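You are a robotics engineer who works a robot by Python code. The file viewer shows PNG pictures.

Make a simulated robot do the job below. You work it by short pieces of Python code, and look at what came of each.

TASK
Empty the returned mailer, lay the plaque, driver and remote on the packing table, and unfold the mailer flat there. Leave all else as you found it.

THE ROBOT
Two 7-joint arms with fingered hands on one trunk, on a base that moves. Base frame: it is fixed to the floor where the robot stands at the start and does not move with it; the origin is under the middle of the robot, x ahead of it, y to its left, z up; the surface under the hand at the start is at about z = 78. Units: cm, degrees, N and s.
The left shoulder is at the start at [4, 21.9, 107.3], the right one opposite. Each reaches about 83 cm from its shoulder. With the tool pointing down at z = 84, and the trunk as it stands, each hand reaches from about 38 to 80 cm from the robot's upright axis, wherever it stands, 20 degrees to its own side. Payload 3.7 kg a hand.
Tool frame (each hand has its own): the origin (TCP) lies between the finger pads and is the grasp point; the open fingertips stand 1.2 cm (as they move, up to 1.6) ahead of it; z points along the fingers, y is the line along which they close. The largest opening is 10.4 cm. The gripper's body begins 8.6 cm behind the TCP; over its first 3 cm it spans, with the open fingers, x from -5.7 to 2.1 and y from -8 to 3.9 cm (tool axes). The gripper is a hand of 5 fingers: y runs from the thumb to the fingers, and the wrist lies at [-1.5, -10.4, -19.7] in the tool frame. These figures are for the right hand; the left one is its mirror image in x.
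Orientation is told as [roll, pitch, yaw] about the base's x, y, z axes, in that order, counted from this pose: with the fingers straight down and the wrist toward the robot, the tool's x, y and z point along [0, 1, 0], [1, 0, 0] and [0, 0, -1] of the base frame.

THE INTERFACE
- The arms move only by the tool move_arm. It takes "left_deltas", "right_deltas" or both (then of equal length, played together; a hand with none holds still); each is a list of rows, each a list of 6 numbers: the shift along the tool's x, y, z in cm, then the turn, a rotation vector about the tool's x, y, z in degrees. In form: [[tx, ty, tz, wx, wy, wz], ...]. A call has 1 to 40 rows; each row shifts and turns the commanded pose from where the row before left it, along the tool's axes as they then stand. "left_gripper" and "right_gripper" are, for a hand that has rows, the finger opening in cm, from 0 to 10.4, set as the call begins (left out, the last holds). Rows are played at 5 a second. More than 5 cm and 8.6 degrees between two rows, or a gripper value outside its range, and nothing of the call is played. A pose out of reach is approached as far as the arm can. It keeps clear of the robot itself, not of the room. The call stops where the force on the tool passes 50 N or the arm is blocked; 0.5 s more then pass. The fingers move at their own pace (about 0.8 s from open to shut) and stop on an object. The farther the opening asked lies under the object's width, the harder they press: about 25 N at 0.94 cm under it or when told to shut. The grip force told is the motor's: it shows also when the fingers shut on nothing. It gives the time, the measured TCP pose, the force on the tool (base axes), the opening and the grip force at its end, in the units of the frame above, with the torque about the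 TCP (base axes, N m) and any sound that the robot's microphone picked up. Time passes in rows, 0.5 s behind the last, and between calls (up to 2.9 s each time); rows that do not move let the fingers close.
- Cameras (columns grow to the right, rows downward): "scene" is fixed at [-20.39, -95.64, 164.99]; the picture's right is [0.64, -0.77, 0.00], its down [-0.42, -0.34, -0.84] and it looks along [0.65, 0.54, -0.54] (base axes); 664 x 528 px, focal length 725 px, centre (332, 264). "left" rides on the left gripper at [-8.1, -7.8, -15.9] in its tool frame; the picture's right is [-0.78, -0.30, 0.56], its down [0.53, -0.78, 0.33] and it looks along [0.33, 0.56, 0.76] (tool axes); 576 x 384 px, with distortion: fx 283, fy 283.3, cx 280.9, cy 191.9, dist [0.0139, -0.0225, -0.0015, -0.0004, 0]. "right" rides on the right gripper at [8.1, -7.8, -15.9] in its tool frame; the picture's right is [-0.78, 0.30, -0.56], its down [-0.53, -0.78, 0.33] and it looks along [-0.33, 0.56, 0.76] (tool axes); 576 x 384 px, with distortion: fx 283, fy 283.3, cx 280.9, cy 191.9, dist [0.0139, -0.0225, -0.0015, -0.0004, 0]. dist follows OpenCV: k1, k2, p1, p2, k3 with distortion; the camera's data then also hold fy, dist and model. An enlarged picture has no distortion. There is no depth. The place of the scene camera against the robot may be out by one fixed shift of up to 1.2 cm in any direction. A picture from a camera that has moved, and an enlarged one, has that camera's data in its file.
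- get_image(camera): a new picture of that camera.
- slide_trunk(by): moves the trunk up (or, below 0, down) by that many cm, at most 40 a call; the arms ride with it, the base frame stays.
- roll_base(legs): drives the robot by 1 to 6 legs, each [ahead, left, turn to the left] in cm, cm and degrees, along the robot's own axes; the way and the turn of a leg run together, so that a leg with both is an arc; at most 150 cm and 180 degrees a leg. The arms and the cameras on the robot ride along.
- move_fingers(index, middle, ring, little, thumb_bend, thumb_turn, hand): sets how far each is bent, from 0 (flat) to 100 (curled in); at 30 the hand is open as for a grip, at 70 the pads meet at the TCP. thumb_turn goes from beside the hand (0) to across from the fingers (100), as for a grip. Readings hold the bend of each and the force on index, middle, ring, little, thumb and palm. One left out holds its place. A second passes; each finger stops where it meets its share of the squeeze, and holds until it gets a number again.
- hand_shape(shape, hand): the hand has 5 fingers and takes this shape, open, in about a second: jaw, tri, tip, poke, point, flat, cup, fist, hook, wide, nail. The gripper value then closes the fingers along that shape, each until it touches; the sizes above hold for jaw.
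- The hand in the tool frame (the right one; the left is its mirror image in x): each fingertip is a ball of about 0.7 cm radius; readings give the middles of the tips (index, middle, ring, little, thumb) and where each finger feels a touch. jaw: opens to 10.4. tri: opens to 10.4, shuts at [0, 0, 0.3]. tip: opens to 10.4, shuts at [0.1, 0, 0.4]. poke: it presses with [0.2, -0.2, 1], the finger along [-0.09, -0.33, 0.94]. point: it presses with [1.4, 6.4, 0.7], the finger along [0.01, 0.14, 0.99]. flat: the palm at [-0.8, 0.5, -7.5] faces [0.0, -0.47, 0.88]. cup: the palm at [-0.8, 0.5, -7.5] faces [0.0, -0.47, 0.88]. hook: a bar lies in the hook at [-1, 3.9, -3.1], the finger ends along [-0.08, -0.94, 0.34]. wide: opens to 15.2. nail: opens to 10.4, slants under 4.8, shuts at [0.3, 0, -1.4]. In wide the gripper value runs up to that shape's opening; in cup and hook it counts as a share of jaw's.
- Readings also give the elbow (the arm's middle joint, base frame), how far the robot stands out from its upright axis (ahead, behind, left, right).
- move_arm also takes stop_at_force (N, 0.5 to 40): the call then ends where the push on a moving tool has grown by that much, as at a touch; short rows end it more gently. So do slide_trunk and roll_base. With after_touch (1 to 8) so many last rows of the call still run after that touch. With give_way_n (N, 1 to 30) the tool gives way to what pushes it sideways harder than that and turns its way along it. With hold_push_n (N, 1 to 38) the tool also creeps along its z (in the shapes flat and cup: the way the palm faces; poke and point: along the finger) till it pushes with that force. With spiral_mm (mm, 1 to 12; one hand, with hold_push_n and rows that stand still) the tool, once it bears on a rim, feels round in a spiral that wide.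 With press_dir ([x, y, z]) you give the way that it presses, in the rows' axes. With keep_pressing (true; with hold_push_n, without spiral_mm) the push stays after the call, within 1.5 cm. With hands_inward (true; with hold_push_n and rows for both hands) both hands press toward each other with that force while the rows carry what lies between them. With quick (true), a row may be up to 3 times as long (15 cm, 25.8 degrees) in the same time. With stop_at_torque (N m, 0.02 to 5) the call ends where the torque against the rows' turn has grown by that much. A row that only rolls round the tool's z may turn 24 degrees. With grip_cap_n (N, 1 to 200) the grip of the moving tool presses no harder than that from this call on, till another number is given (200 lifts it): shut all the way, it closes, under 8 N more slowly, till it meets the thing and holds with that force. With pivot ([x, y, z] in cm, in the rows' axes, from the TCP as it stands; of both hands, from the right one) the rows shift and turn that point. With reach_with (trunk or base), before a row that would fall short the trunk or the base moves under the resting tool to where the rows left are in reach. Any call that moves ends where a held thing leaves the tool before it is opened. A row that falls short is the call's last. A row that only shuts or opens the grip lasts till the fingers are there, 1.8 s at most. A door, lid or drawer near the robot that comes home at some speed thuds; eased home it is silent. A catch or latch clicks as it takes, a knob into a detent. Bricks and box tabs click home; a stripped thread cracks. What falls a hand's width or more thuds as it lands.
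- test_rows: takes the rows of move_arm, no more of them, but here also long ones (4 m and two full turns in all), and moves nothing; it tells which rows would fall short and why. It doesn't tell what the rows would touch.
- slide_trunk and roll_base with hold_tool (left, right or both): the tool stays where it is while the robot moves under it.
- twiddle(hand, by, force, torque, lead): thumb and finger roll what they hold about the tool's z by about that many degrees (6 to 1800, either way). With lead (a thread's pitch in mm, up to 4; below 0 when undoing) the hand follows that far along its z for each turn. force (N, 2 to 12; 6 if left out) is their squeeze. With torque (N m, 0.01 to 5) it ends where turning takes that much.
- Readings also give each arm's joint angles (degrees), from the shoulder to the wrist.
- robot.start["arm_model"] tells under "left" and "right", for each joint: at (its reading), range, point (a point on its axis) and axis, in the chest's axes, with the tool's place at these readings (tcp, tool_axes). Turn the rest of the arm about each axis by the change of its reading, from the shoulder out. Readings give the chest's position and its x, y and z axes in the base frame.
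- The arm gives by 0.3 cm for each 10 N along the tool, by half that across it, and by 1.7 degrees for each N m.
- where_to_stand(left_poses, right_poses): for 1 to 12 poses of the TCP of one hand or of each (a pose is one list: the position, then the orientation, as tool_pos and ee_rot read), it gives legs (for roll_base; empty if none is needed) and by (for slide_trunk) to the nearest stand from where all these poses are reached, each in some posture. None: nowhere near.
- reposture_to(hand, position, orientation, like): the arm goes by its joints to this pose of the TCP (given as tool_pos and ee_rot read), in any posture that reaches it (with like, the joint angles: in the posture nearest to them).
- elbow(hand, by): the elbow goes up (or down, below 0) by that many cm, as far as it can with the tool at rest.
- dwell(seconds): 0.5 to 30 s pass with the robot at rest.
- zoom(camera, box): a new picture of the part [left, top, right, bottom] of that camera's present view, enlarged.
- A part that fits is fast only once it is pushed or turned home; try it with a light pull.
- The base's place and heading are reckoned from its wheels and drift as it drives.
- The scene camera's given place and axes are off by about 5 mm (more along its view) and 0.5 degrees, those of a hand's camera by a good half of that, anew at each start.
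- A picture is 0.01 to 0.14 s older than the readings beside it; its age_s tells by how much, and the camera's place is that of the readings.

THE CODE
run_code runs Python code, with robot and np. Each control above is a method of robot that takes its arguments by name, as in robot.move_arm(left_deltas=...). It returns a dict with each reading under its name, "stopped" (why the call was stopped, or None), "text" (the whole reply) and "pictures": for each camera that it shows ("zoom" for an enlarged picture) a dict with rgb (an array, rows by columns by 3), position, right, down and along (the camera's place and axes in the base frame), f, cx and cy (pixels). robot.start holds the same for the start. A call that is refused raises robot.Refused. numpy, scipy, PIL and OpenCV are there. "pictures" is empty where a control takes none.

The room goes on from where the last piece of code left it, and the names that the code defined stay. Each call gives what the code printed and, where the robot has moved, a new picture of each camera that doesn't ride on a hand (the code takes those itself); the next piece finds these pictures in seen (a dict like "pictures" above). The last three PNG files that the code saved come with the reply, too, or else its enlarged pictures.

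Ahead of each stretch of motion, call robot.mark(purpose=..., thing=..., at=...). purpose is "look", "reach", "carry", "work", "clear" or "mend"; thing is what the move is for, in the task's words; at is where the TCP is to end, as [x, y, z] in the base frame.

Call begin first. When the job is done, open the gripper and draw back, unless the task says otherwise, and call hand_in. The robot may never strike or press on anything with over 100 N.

Request:
begin()

```text
The code runs in /workdir/runs/start0.
t: 0.0
left_tool_pos: [56.83, 16.19, 97.74]
left_ee_rot: [0.2, 0.1, -0.1]
left_force: [0.5, 0.4, -0.2]
left_ft_torque: [-0.01, 0.01, 0.0]
left_opening: 10.36
left_grip_force: 0.1
left_shape: jaw
left_bend: [30.0, 30.0, 30.0, 30.0, 30.0, 97.0]
left_finger forces: [0.0, 0.0, 0.0, 0.0, 0.0, 0.0]
left_fingertips: [[-0.57, 5.79, 0.26], [1.11, 5.83, 0.37], [2.76, 6.04, 0.1], [4.3, 5.66, -1.9], [0.07, -5.88, 0.2]]
left_joint angles: [60.7, 11.3, -19.2, 96.9, 19.5, -115.2, 22.3]
left_elbow: [32.03, 27.31, 93.64]
right_tool_pos: [50.96, -29.94, 97.91]
right_ee_rot: [0.1, 0.1, 0.0]
right_force: [0.1, 0.3, 0.0]
right_ft_torque: [0.01, -0.06, -0.04]
right_opening: 10.38
right_grip_force: 0.0
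right_shape: jaw
right_bend: [30.0, 30.0, 30.0, 30.0, 30.0, 97.0]
right_finger forces: [0.0, 0.1, 0.0, 0.0, 0.0, 0.0]
right_fingertips: [[0.57, 5.77, 0.3], [-1.04, 5.95, 0.41], [-2.81, 5.91, -0.02], [-4.3, 5.66, -1.86], [0.01, -5.92, 0.19]]
right_joint angles: [62.2, 51.8, -30.6, 108.7, 57.4, -100.6, 34.0]
right_elbow: [22.81, -46.49, 99.41]
trunk travel left (down, up): [-31.0, 16.2]
robot x, y, heading: [-0.41, -0.2, -0.1]
stands out: [64.3, 39.3, 33.8, 54.3]
chest position: [0.32, -0.19, 107.22]
chest axes: [[1.0, 0.0, -0.0022], [0.0, 1.0, 0.001], [0.0022, -0.001, 1.0]]
at 0 s; pictures: scene
```

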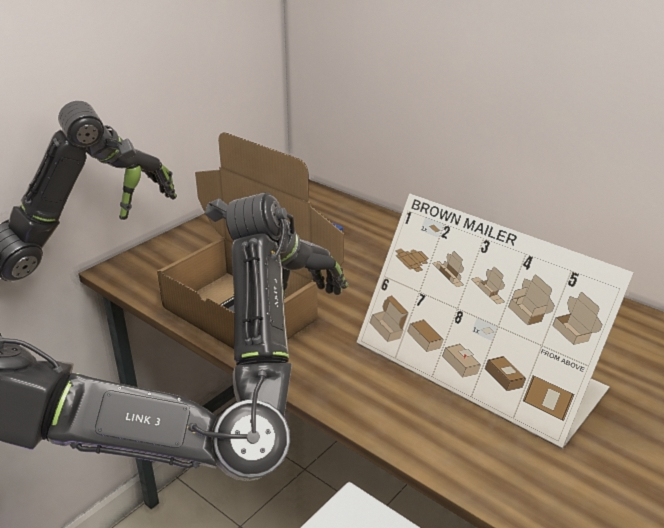

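```python
from PIL import Image
import cv2
print(robot.start.keys())
def save(p,name,scale=1):
    im=Image.fromarray(p['rgb'])
    if scale!=1: im=im.resize((int(im.width*scale),int(im.height*scale)),Image.LANCZOS)
    im.save(name)
L=robot.get_image(camera='left'); R=robot.get_image(camera='right')
print(L['pictures'].keys())
L0=L['pictures']['left'];R0=R['pictures']['right']
print({k:v for k,v in L0.items() if k!='rgb'})
print({k:v for k,v in R0.items() if k!='rgb'})
save(L0,'l.png',2);save(R0,'r.png',2)
z=robot.zoom(camera='scene',box=[350,180,640,450])
save(z['pictures']['zoom'],'z.png')
print(z['pictures']['zoom']['rgb'].shape)
print(robot.start['arm_model'])
```

```text
dict_keys(['stopped', 'text', 't', 'left_tool_pos', 'left_ee_rot', 'left_force', 'left_ft_torque', 'left_opening', 'left_grip_force', 'left_shape', 'left_bend', 'left_finger forces', 'left_fingertips', 'left_joint angles', 'left_elbow', 'right_tool_pos', 'right_ee_rot', 'right_force', 'right_ft_torque', 'right_opening', 'right_grip_force', 'right_shape', 'right_bend', 'right_finger forces', 'right_fingertips', 'right_joint angles', 'right_elbow', 'trunk travel left (down, up)', 'robot x, y, heading', 'stands out', 'chest position', 'chest axes', 'pictures', 'arm_model'])
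dict_keys(['left'])
{'position': array([ 48.84,   7.93, 113.73]), 'right': array([-0.2955, -0.7757, -0.5576]), 'down': array([-0.7784,  0.534 , -0.3302]), 'along': array([ 0.5539,  0.3365, -0.7615]), 'f': 283.0, 'cx': 280.9, 'cy': 191.9, 'fy': 283.3, 'dist': array([ 0.0139, -0.0225, -0.0015, -0.0004,  0.    ]), 'model': 'radial', 'age_s': 0.049}
{'position': array([ 42.98, -21.75, 113.84]), 'right': array([ 0.2961, -0.7767,  0.5558]), 'down': array([-0.7778, -0.5339, -0.3317]), 'along': array([ 0.5544, -0.3341, -0.7622]), 'f': 283.0, 'cx': 280.9, 'cy': 191.9, 'fy': 283.3, 'dist': array([ 0.0139, -0.0225, -0.0015, -0.0004,  0.    ]), 'model': 'radial', 'age_s': 0.03}
(528, 664, 3)
{'left': {'at': [60.74, 11.31, -19.2, 96.89, 19.47, -115.19, 22.32], 'range': [[-66.0, 170.0], [-23.0, 147.0], [-147.0, 147.0], [2.0, 144.0], [-164.0, 164.0], [-115.0, 115.0], [-172.0, 172.0]], 'point': [[3.77, 15.17, 0.05], [3.77, 22.02, 0.05], [11.92, 23.88, -4.5], [31.97, 27.58, -13.52], [37.63, 24.68, -6.36], [45.79, 17.85, 10.47], [49.12, 17.85, 6.09]], 'axis': [[0.0, -1.0, 0.001], [0.4869, 0.0009, 0.8734], [-0.8565, -0.1956, 0.4777], [0.0016, -0.9264, -0.3765], [-0.4097, 0.3428, -0.8453], [-0.3025, -0.9253, -0.2287], [-0.6044, 0.0007, 0.7967]], 'slides': [False, False, False, False, False, False, False], 'tcp': [56.3, 16.33, -9.22], 'tool_axes': [[-0.0001, 1.0, -0.001], [1.0, 0.0001, 0.0032], [0.0032, -0.001, -1.0]]}, 'right': {'at': [62.22, 51.78, -30.57, 108.69, 57.43, -100.59, 34.02], 'range': [[-66.0, 170.0], [-23.0, 147.0], [-147.0, 147.0], [2.0, 144.0], [-164.0, 164.0], [-115.0, 115.0], [-172.0, 172.0]], 'point': [[3.77, -14.96, 0.08], [3.77, -21.81, 0.09], [8.98, -29.29, -2.64], [22.66, -46.11, -7.84], [29.22, -42.24, -2.04], [39.94, -31.28, 10.67], [43.26, -31.29, 6.29]], 'axis': [[0.0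, -1.0, 0.001], [-0.4642, -0.0009, -0.8857], [0.548, -0.7859, -0.2864], [-0.3631, -0.5319, 0.765], [0.5383, 0.5504, 0.6382], [0.4455, -0.8287, 0.3389], [0.6043, -0.001, -0.7967]], 'slides': [False, False, False, False, False, False, False], 'tcp': [50.45, -29.8, -9.02], 'tool_axes': [[0.0003, 1.0, -0.001], [1.0, -0.0003, 0.0031], [0.0031, -0.001, -1.0]]}}
at 0 s; pictures: l.png, r.png, z.png
```

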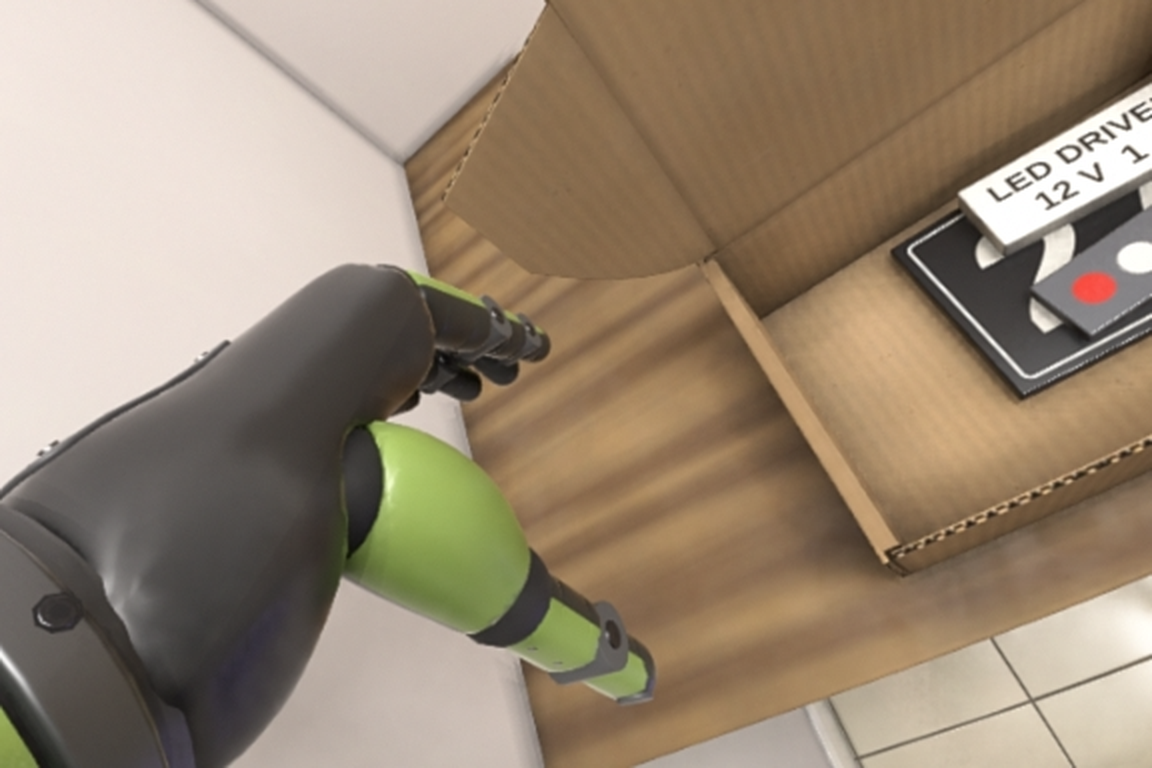

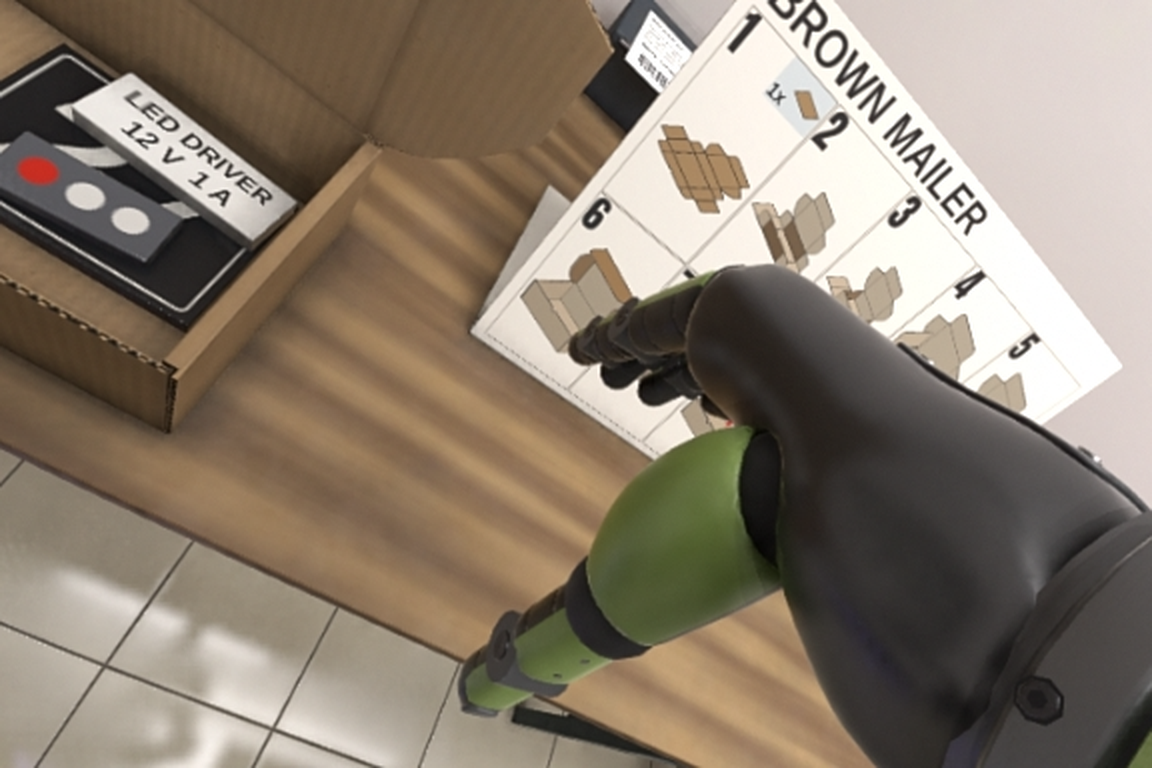

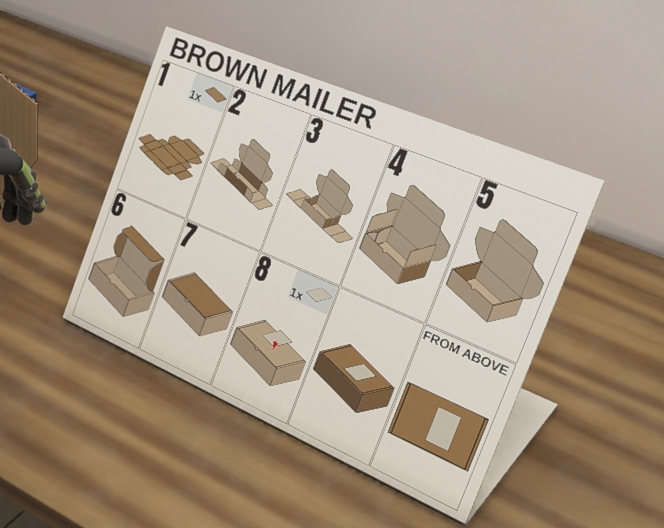

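```python
z=robot.zoom(camera='scene',box=[390,215,510,310]); save(z['pictures']['zoom'],'z1.png',1.6)
z=robot.zoom(camera='scene',box=[495,255,615,350]); save(z['pictures']['zoom'],'z2.png',1.6)
z=robot.zoom(camera='scene',box=[140,120,380,360]); save(z['pictures']['zoom'],'z3.png',1.6)
```

```text
at 0 s; pictures: z1.png, z2.png, z3.png
```

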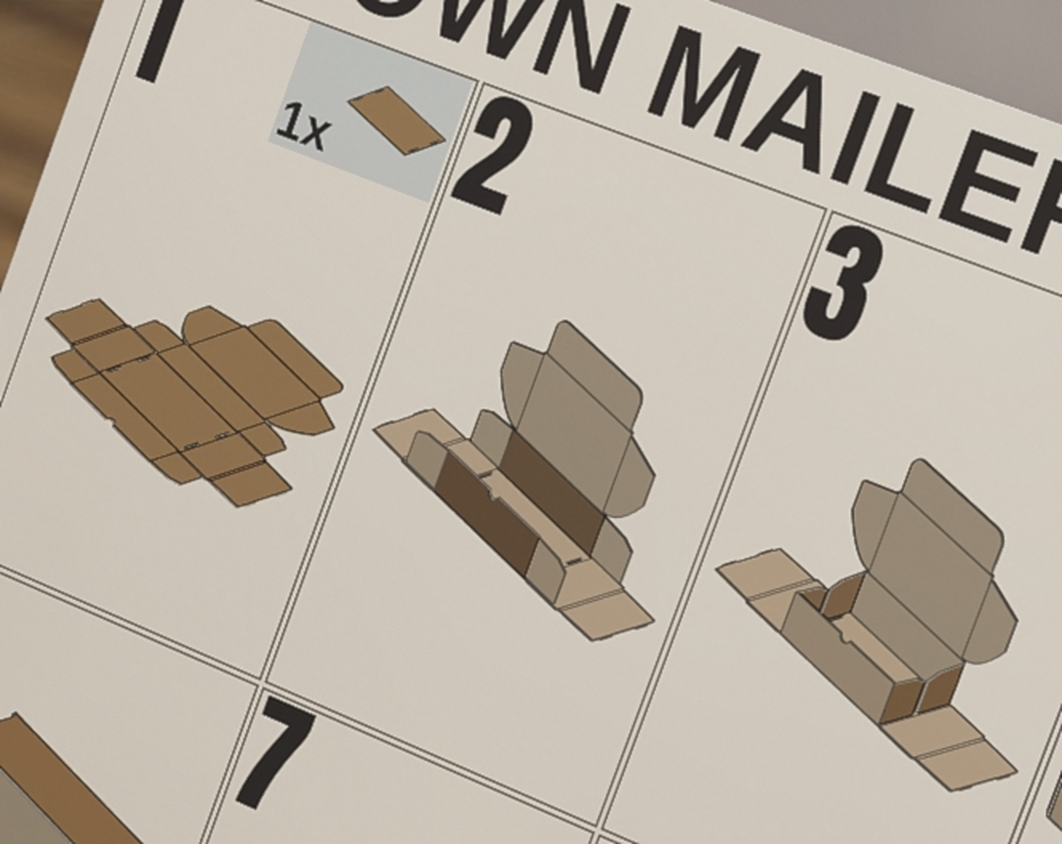

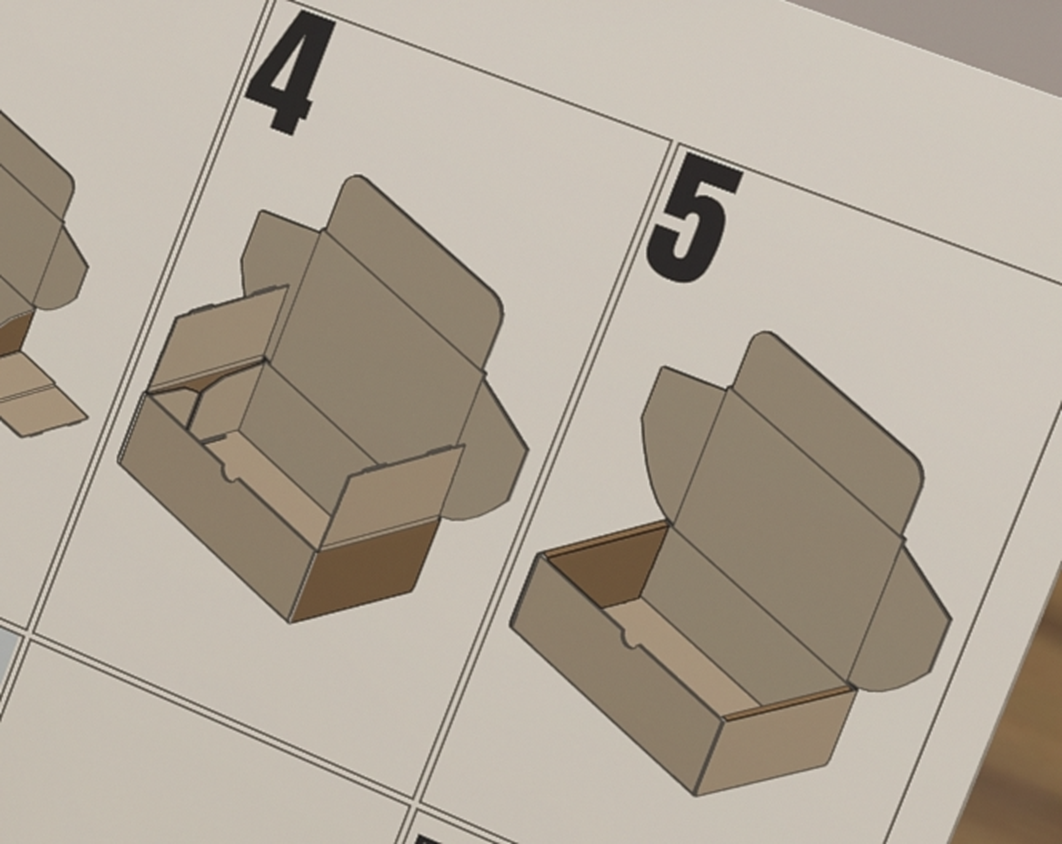

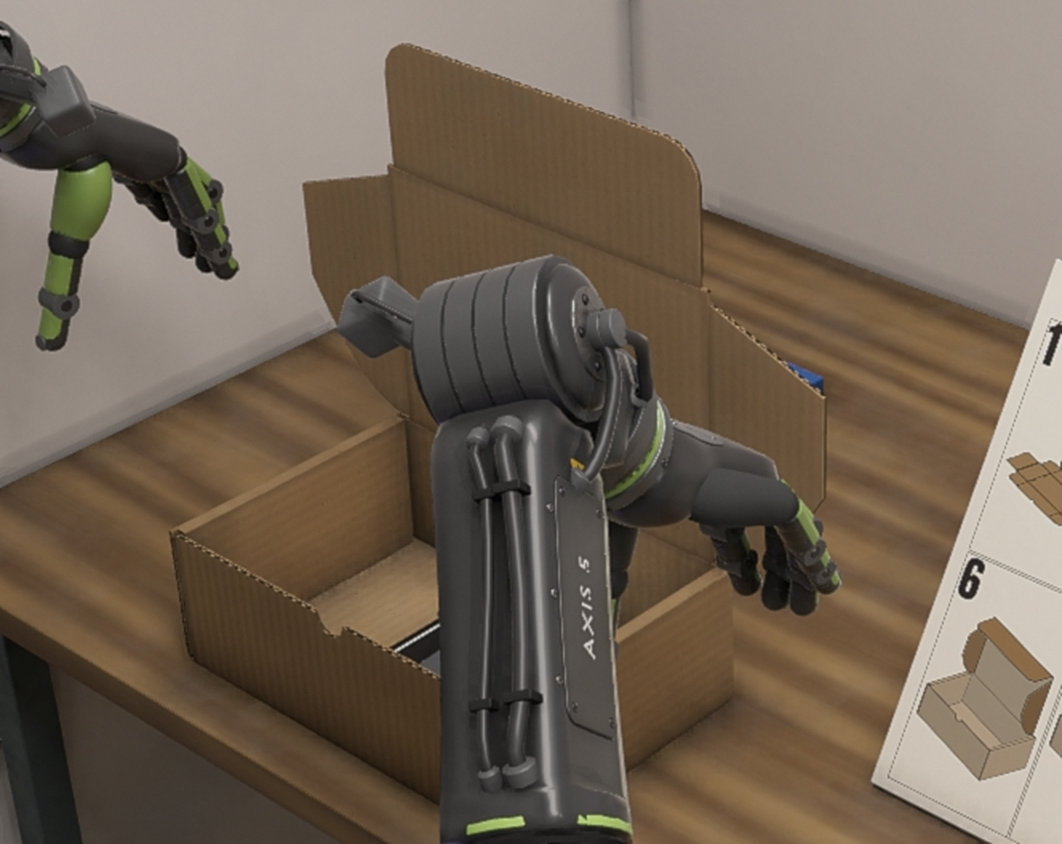

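```python
z=robot.zoom(camera='right',box=[310,45,430,145]); save(z['pictures']['zoom'],'z1.png',2)
z=robot.zoom(camera='right',box=[0,0,240,230]); save(z['pictures']['zoom'],'z2.png',2); ZR=z['pictures']['zoom']
z=robot.zoom(camera='left',box=[330,20,576,300]); save(z['pictures']['zoom'],'z3.png',2); ZL=z['pictures']['zoom']
print({k:v for k,v in ZR.items() if k!='rgb'},ZR['rgb'].shape)
print({k:v for k,v in ZL.items() if k!='rgb'},ZL['rgb'].shape)
```

```text
{'position': array([ 42.98, -21.75, 113.84]), 'right': array([ 0.2961, -0.7767,  0.5558]), 'down': array([-0.7778, -0.5339, -0.3317]), 'along': array([ 0.5544, -0.3341, -0.7622]), 'f': 461.5, 'cx': 509.3, 'cy': 320.5, 'age_s': 0.03} (384, 576, 3)
{'position': array([ 48.84,   7.93, 113.73]), 'right': array([-0.2955, -0.7757, -0.5576]), 'down': array([-0.7784,  0.534 , -0.3302]), 'along': array([ 0.5539,  0.3365, -0.7615]), 'f': 377.8, 'cx': 158.9, 'cy': 235.7, 'age_s': 0.049} (384, 576, 3)
at 0 s; pictures: z1.png, z2.png, z3.png
```

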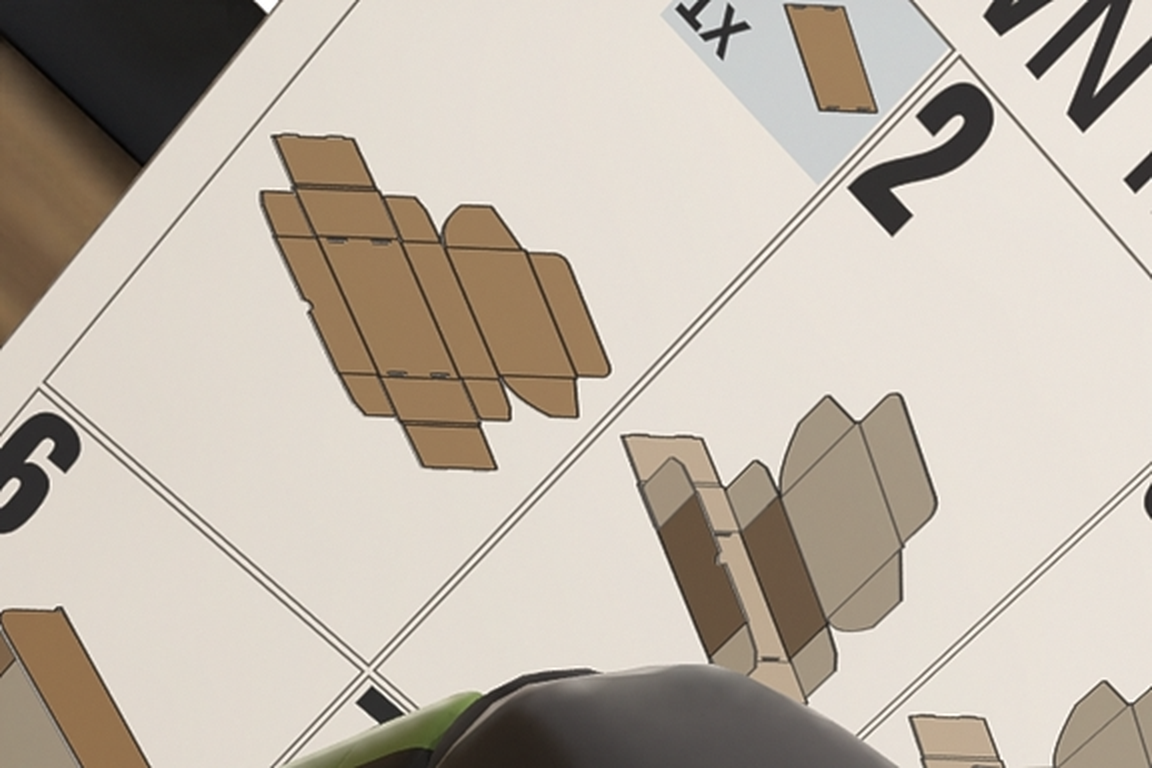

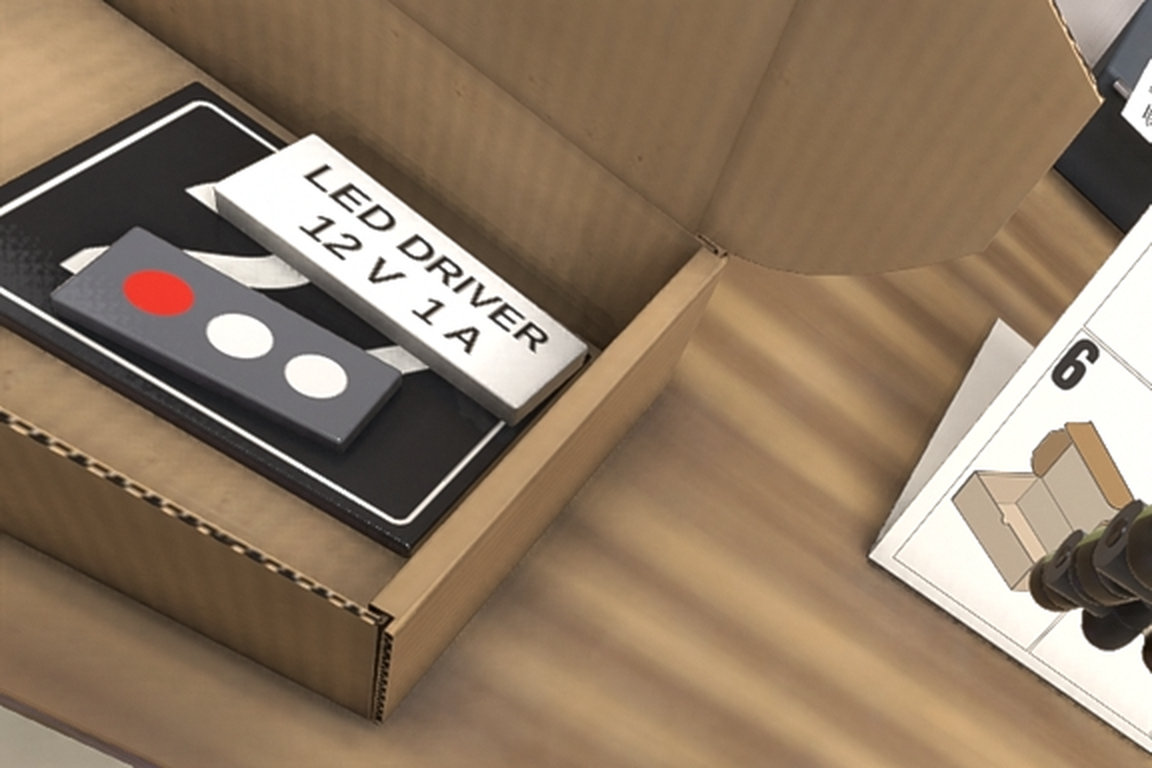

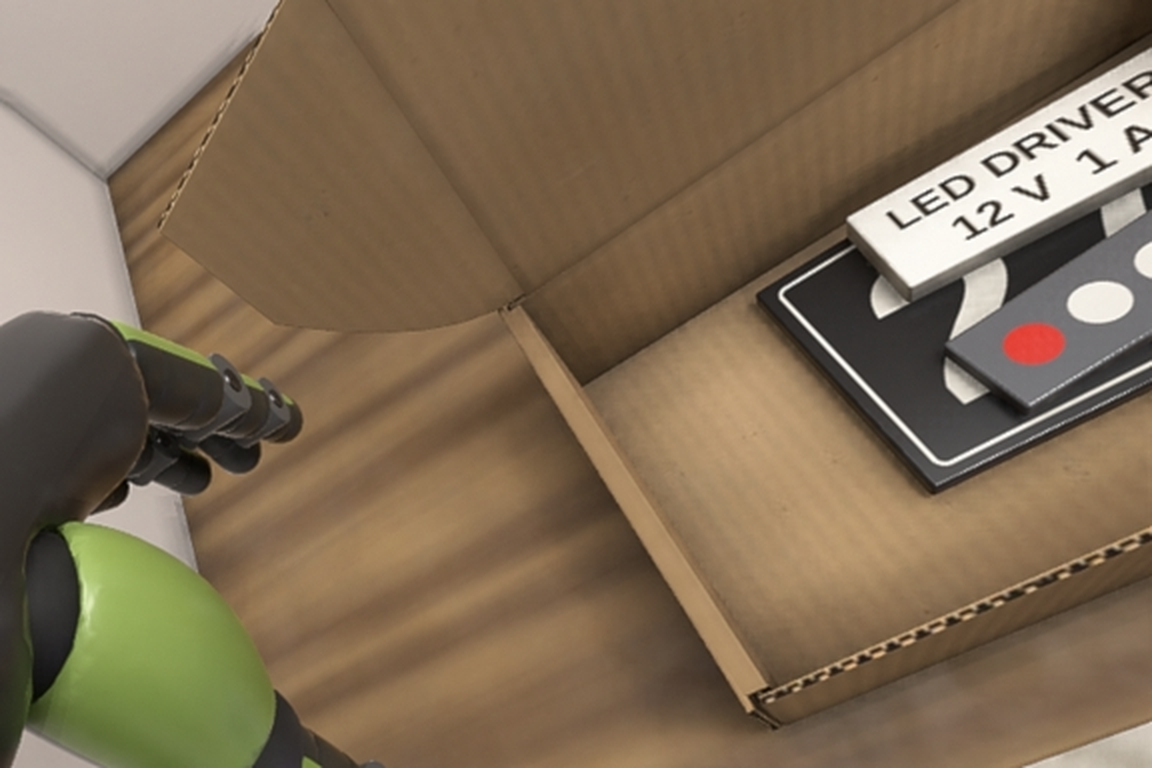

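```python
from scipy.spatial.transform import Rotation as Rot
np.set_printoptions(precision=2,suppress=True)
S0=robot.start['pictures']['scene']
def ray(p,u,v):
    if 'dist' in p and p.get('dist') is not None:
        K=np.array([[p['f'],0,p['cx']],[0,p.get('fy',p['f']),p['cy']],[0,0,1]])
        x,y=cv2.undistortPoints(np.array([[[u,v]]],float),K,np.array(p['dist'],float))[0,0]
    else:
        x=(u-p['cx'])/p['f'];y=(v-p['cy'])/p['f']
    d=np.array(p['along'])+x*np.array(p['right'])+y*np.array(p['down'])
    return np.array(p['position'],float),d/np.linalg.norm(d)
def atz(p,u,v,z):
    o,d=ray(p,u,v);return o+d*(z-o[2])/d[2]
def atplane(p,u,v,p0,n):
    o,d=ray(p,u,v);n=np.array(n,float);return o+d*((np.array(p0)-o)@n)/(d@n)
def tri(*obs):
    A=np.zeros((3,3));b=np.zeros(3);rs=[]
    for p,u,v in obs:
        o,d=ray(p,u,v);M=np.eye(3)-np.outer(d,d);A+=M;b+=M@o;rs.append((o,M))
    X=np.linalg.solve(A,b)
    return X,[round(float(np.linalg.norm(M@(X-o))),2) for o,M in rs]
def proj(p,X):
    X=np.atleast_2d(np.array(X,float))-np.array(p['position'])
    c=np.stack([X@p['right'],X@p['down'],X@p['along']],1)
    x=c[:,0]/c[:,2];y=c[:,1]/c[:,2]
    if p.get('dist') is not None:
        k1,k2,p1,p2,k3=p['dist'];r2=x*x+y*y;k=1+k1*r2+k2*r2*r2
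        x,y=x*k+2*p1*x*y+p2*(r2+2*x*x),y*k+p1*(r2+2*y*y)+2*p2*x*y
    return np.stack([p['cx']+p['f']*x,p['cy']+p.get('fy',p['f'])*y],1)
def zoom(cam,box,name=None,s=2):
    p=robot.zoom(camera=cam,box=box)['pictures']['zoom']
    if name: save(p,name,s)
    return p
ZS=zoom('scene',[140,120,380,360])
def h(p,u,v,s=2): return (p,(u+0.5)/s-0.5,(v+0.5)/s-0.5)
pts={
'plaque FL':[h(ZL,934,486),h(R0,-1,-1)],
}
print('driver top FL',tri(h(ZL,911,291),h(ZR,216,186)))
print('driver top BL',tri(h(ZL,847,217),h(ZR,315,134)))
print('remote top FL',tri(h(ZL,1027,405),h(ZR,52,295)))
print('remote top BL',tri(h(ZL,946,344),h(ZR,136,226)))
print('red',tri(h(ZL,1033,344),h(ZR,158,293)))
print('white',tri(h(ZL,1100,302),h(ZR,239,335)))
print('plaque BL',tri(h(ZL,756,294),h(ZR,196,82)))
print('box top FL',tri(h(ZL,752,712),h(ZS,171,533,1.6)))
print('box bot FL',tri(h(ZL,777,728),h(ZS,192,659,1.6)))
print('box top BL',tri(h(ZL,510,308),h(ZS,404,417,1.6)))
print('box floor BL',tri(h(ZL,584,385),h(ZS,414,538,1.6)))
print('box top BR',tri(h(ZR,722,258),h(ZS,728,572,1.6)))
print('dust L tip',tri(h(ZL,160,230),h(ZS,312,272,1.6)))
print('dust R tip',tri(h(ZR,1101,100),h(ZS,826,497,1.6)),tri(h(ZR,1101,100),h(ZS,826,397,1.6)))
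print('sign corner',tri(h(ZR,869,556),h(ZS,873,781,1.6)))
```

```text
driver top FL (array([63.46, -3.6 , 81.39]), [0.06, 0.06])
driver top BL (array([67.51, -3.97, 81.54]), [0.17, 0.17])
remote top FL (array([57.64, -3.44, 81.  ]), [0.21, 0.21])
remote top BL (array([60.96, -3.15, 81.07]), [0.17, 0.17])
red (array([59.42, -4.94, 81.04]), [0.19, 0.19])
white (array([59.6 , -7.15, 81.07]), [0.17, 0.17])
plaque BL (array([67.5 ,  0.03, 80.16]), [0.19, 0.19])
box top FL (array([52.03,  9.49, 84.93]), [0.15, 0.15])
box bot FL (array([52.15,  9.47, 75.97]), [0.17, 0.17])
box top BL (array([70.18,  8.89, 85.21]), [0.71, 0.71])
box floor BL (array([69.69,  8.25, 76.74]), [0.77, 0.77])
box top BR (array([ 70.95, -16.66,  84.2 ]), [0.64, 0.64])
dust L tip (array([70.63, 16.18, 96.04]), [3.56, 3.56])
dust R tip (array([ 68.83, -25.15,  97.2 ]), [3.49, 3.49]) (array([ 69.68, -24.31,  99.51]), [0.91, 0.91])
sign corner (array([ 68.87, -28.83,  76.29]), [0.45, 0.45])
at 0 s; pictures: 011_zoom.png
```

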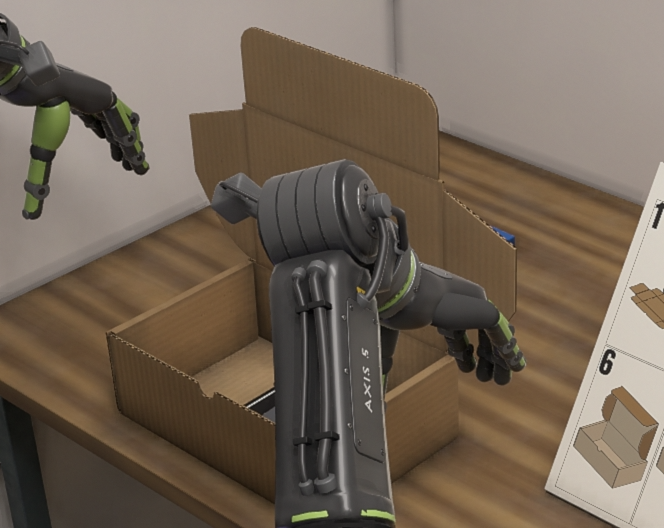

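```python
for z in (78,):
    print('L: table back-left corner',atz(*h(L0,404,164),z))
    print('L: table left edge',atz(*h(L0,470,450),z),atz(*h(L0,540,760),z))
    print('L: back edge',atz(*h(L0,510,66),z))
    print('L: front edge',atz(*h(L0,640,765),z),atz(*h(L0,1150,577),z))
    print('R: front edge',atz(*h(R0,2,443),z),atz(*h(R0,680,765),z))
    print('L: box bot FL',atz(*h(ZL,777,728),z),'floor BL',atz(*h(ZL,584,385),z+.3))
    print('R: box bot FR',atz(*h(ZR,379,722),z))
    print('R: sign',atz(*h(ZR,869,556),z),atz(*h(ZR,1150,750),z),atz(*h(ZR,998,318),z))
    print('R: printer',atz(*h(ZR,1056,165),z),atz(*h(ZR,1120,230),z))
    print('S: table FL',atz(S0,80,273,z),'front',atz(S0,480,520,z),'back',atz(S0,310,180,z),atz(S0,660,310,z))
    print('S: sign',atz(S0,358,342,z),atz(S0,563,447,z),atz(S0,609,387,z))
    print('S: box FL',atz(*h(ZS,192,659,1.6),z))
zoom('right',[250,0,370,100],'z1.png')
zoom('scene',[270,170,390,290],'z2.png',1.6)
zoom('scene',[60,200,260,380],'z3.png',1.6)
```

```text
L: table back-left corner [118.88  33.77  78.  ]
L: table left edge [74.64 34.38 78.  ] [50.66 34.81 78.  ]
L: back edge [117.92  15.36  78.  ]
L: front edge [48.48 27.78 78.  ] [48.09  0.65 78.  ]
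R: front edge [ 47.66 -11.56  78.  ] [ 46.79 -57.    78.  ]
L: box bot FL [52.1  9.3 78. ] floor BL [69.63  8.02 78.3 ]
R: box bot FR [ 51.55 -16.94  78.  ]
R: sign [ 68.2  -28.65  78.  ] [ 68.03 -46.91  78.  ] [ 87.61 -28.78  78.  ]
R: printer [103.97 -27.39  78.  ] [103.42 -33.47  78.  ]
S: table FL [46.94 31.23 78.  ] front [ 45.6 -68.8  78. ] back [113.81  22.69  78.  ] [113.72 -71.33  78.  ]
S: sign [ 66.61 -30.39  78.  ] [ 66.33 -72.01  78.  ] [ 84.75 -72.23  78.  ]
S: box FL [50.35  7.14 78.  ]
at 0 s; pictures: z1.png, z2.png, z3.png
```

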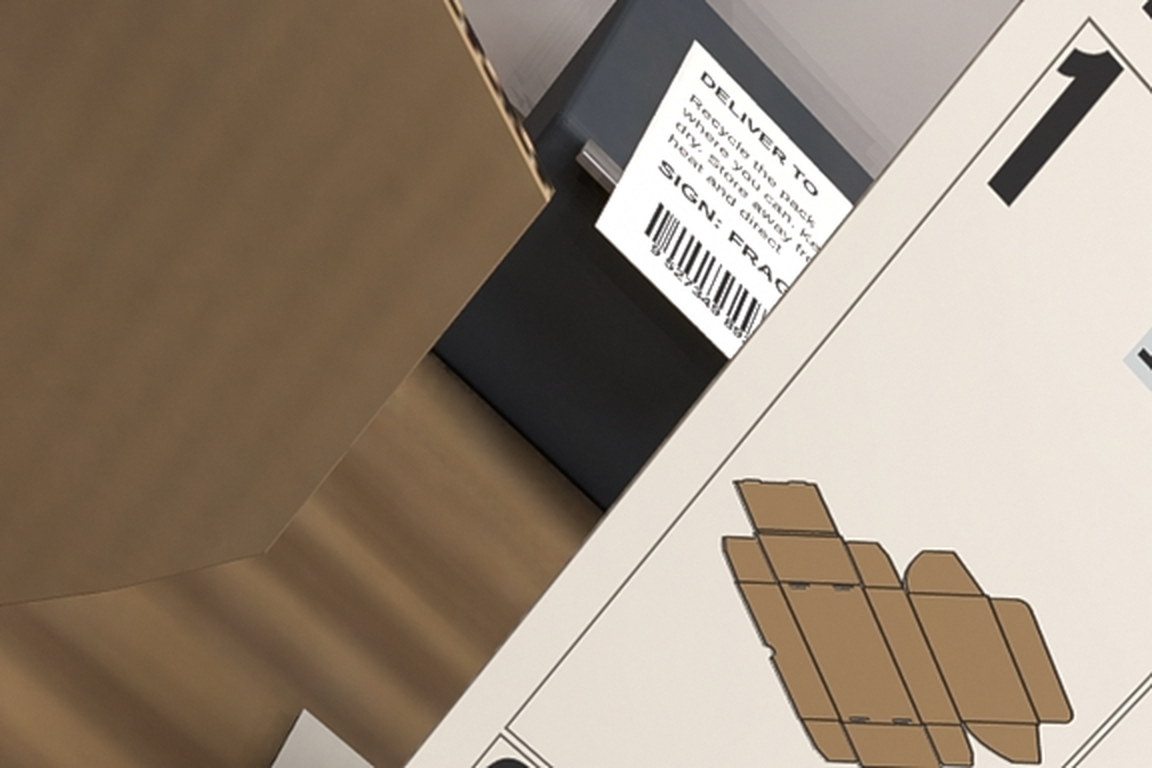

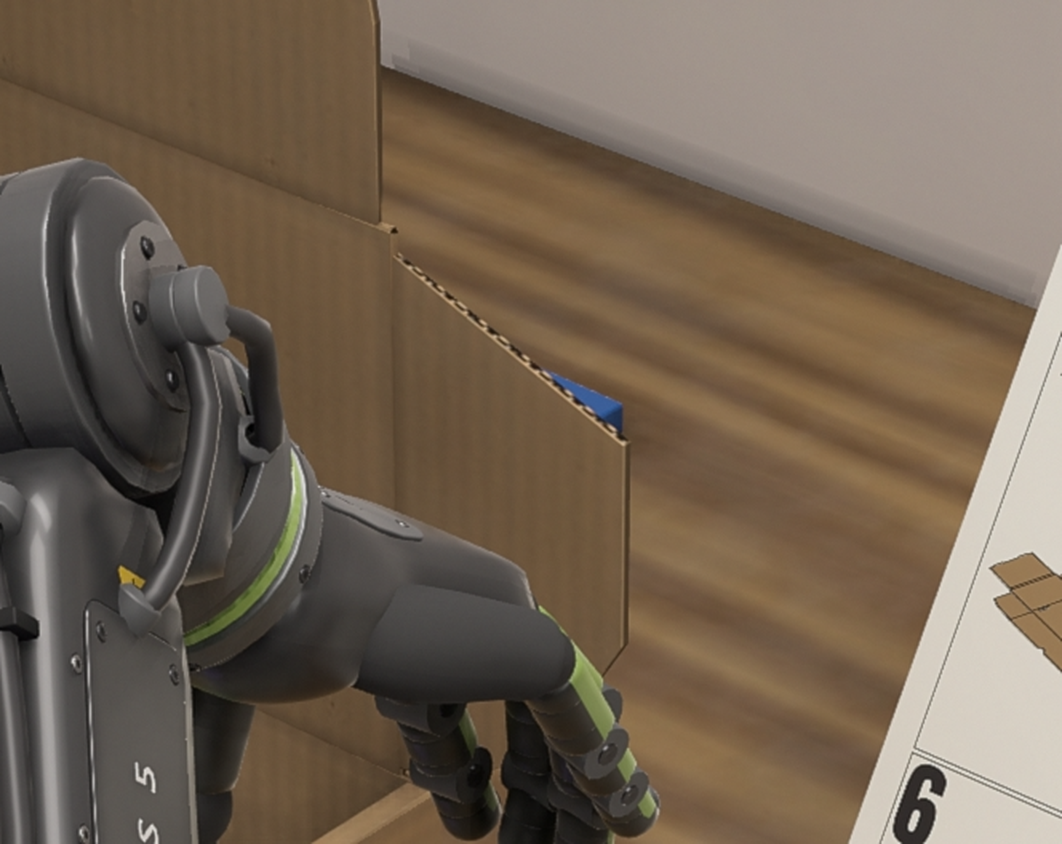

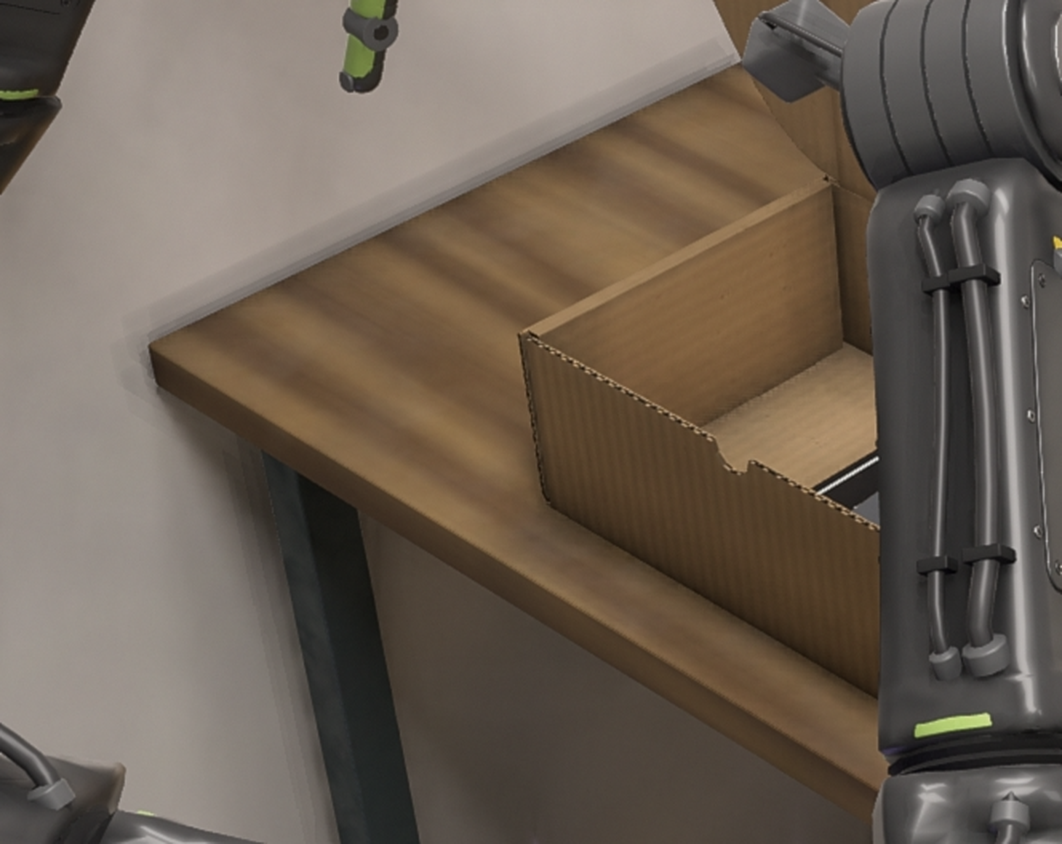

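```python
A1=zoom('right',[60,80,200,190],'z1.png')
A2=zoom('left',[440,80,576,210],'z2.png')
A3=zoom('right',[0,10,120,110],'z3.png')
print('wall/floor L',atz(*h(L0,832,702),0),atz(*h(L0,857,765),0))
print('wall/floor S',atz(S0,60,527,0),atz(S0,140,483,0))
for z in (78,82,86,90): print('blue',atz(S0,270+ (622/1062*151-15.5),170+405/844*120,z))
```

```text
wall/floor L [46.52 32.91  0.  ] [37.54 33.91  0.  ]
wall/floor S [30.77 41.53  0.  ] [53.91 36.98  0.  ]
blue [99.13 -0.6  78.  ]
blue [93.63 -4.97 82.  ]
blue [88.14 -9.34 86.  ]
blue [ 82.64 -13.71  90.  ]
at 0 s; pictures: z1.png, z2.png, z3.png
```

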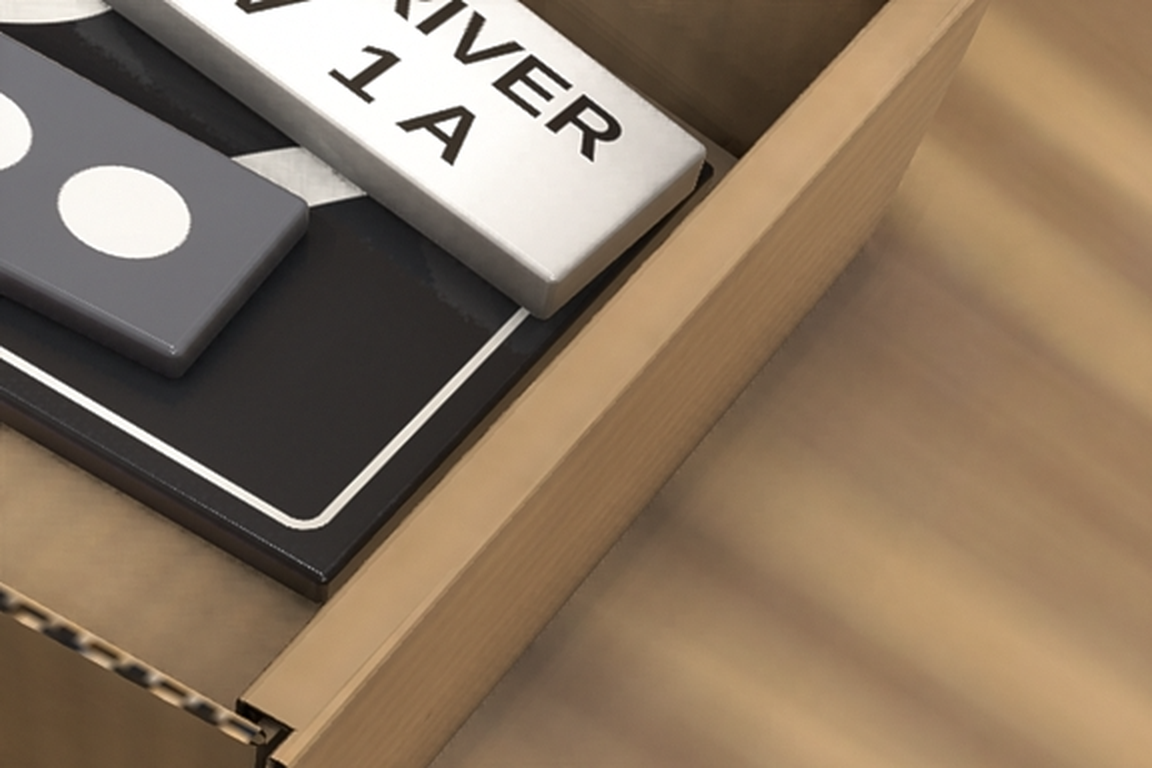

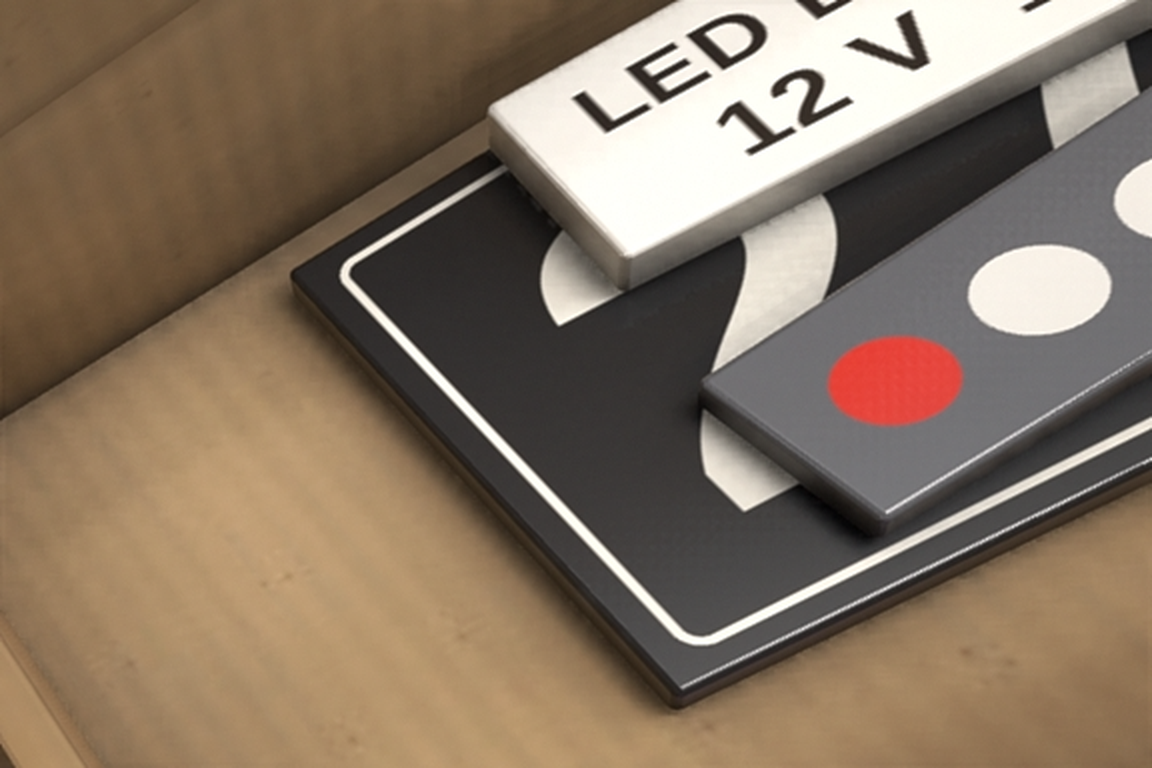

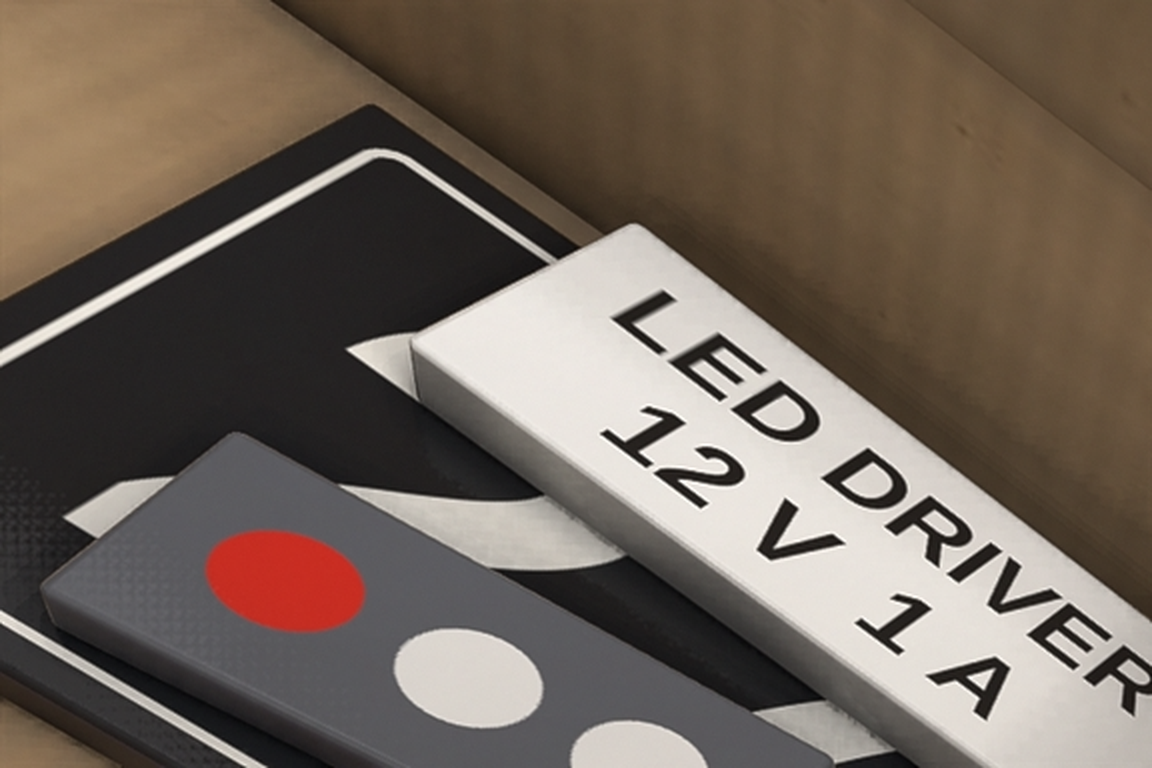

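```python
from scipy.optimize import least_squares
feat={
'plqBL':[('L',A2,291,272,2),('R',A3,371,103,2)],
'two1':[('L',A2,559,325,2),('R',A3,346,349,2)],
'two2':[('L',A2,745,511,2),('R',A3,63,518,2)],
'red':[('L',A2,895,381,2),('R',A3,285,581,2)],
'white':[('L',A2,1040,290,2),('R',A3,468,678,2)],
'drvBL':[('L',A2,489,106,2),('R',A3,636,222,2)],
'drvFL':[('L',A2,626,258,2),('R',A3,413,342,2)],
'remBL':[('L',A2,701,381,2),('R',A3,236,431,2)],
'remFL':[('L',A2,885,515,2),('R',A3,43,588,2)],
'Lcorner':[('L',A2,606,133,2),('R',A3,610,316,2)],
'topFL':[('L',ZL,752,712,2),('S',ZS,171,533,1.6)],
'botFL':[('L',ZL,777,728,2),('S',ZS,192,659,1.6)],
'topBL':[('L',ZL,520,302,2),('S',ZS,405,417,1.6)],
'floorBL':[('L',ZL,584,385,2),('S',ZS,414,538,1.6)],
'topBR':[('R',ZR,722,258,2),('S',ZS,728,572,1.6)],
'dustL':[('L',ZL,160,230,2),('S',ZS,303,184,1.6)],
'dustR':[('R',ZR,1101,100,2),('S',ZS,826,397,1.6)],
'sign':[('R',ZR,869,556,2),('S',ZS,873,781,1.6)],
}
for k,o in feat.items(): print(k,tri(*[h(p,u,v,s) for c,p,u,v,s in o]))
```

```text
plqBL (array([67.5 ,  0.02, 80.18]), [0.17, 0.17])
two1 (array([63.56, -2.55, 80.2 ]), [0.17, 0.17])
two2 (array([58.95, -2.44, 80.17]), [0.19, 0.19])
red (array([59.41, -4.96, 81.05]), [0.17, 0.17])
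white (array([59.59, -7.18, 81.04]), [0.17, 0.17])
drvBL (array([67.48, -3.96, 81.55]), [0.16, 0.16])
drvFL (array([63.49, -3.63, 81.43]), [0.14, 0.14])
remBL (array([61.  , -3.14, 81.01]), [0.18, 0.18])
remFL (array([57.58, -3.47, 81.02]), [0.2, 0.2])
Lcorner (array([65.69, -4.82, 81.6 ]), [0.15, 0.15])
topFL (array([52.03,  9.49, 84.93]), [0.15, 0.15])
botFL (array([52.15,  9.47, 75.97]), [0.17, 0.17])
topBL (array([69.85,  8.39, 85.56]), [0.72, 0.72])
floorBL (array([69.69,  8.25, 76.74]), [0.77, 0.77])
topBR (array([ 70.95, -16.66,  84.2 ]), [0.64, 0.64])
dustL (array([69.74, 15.93, 99.54]), [0.99, 0.99])
dustR (array([ 69.68, -24.31,  99.51]), [0.91, 0.91])
sign (array([ 68.87, -28.83,  76.29]), [0.45, 0.45])
at 0 s; pictures: none, as the robot has not moved
```

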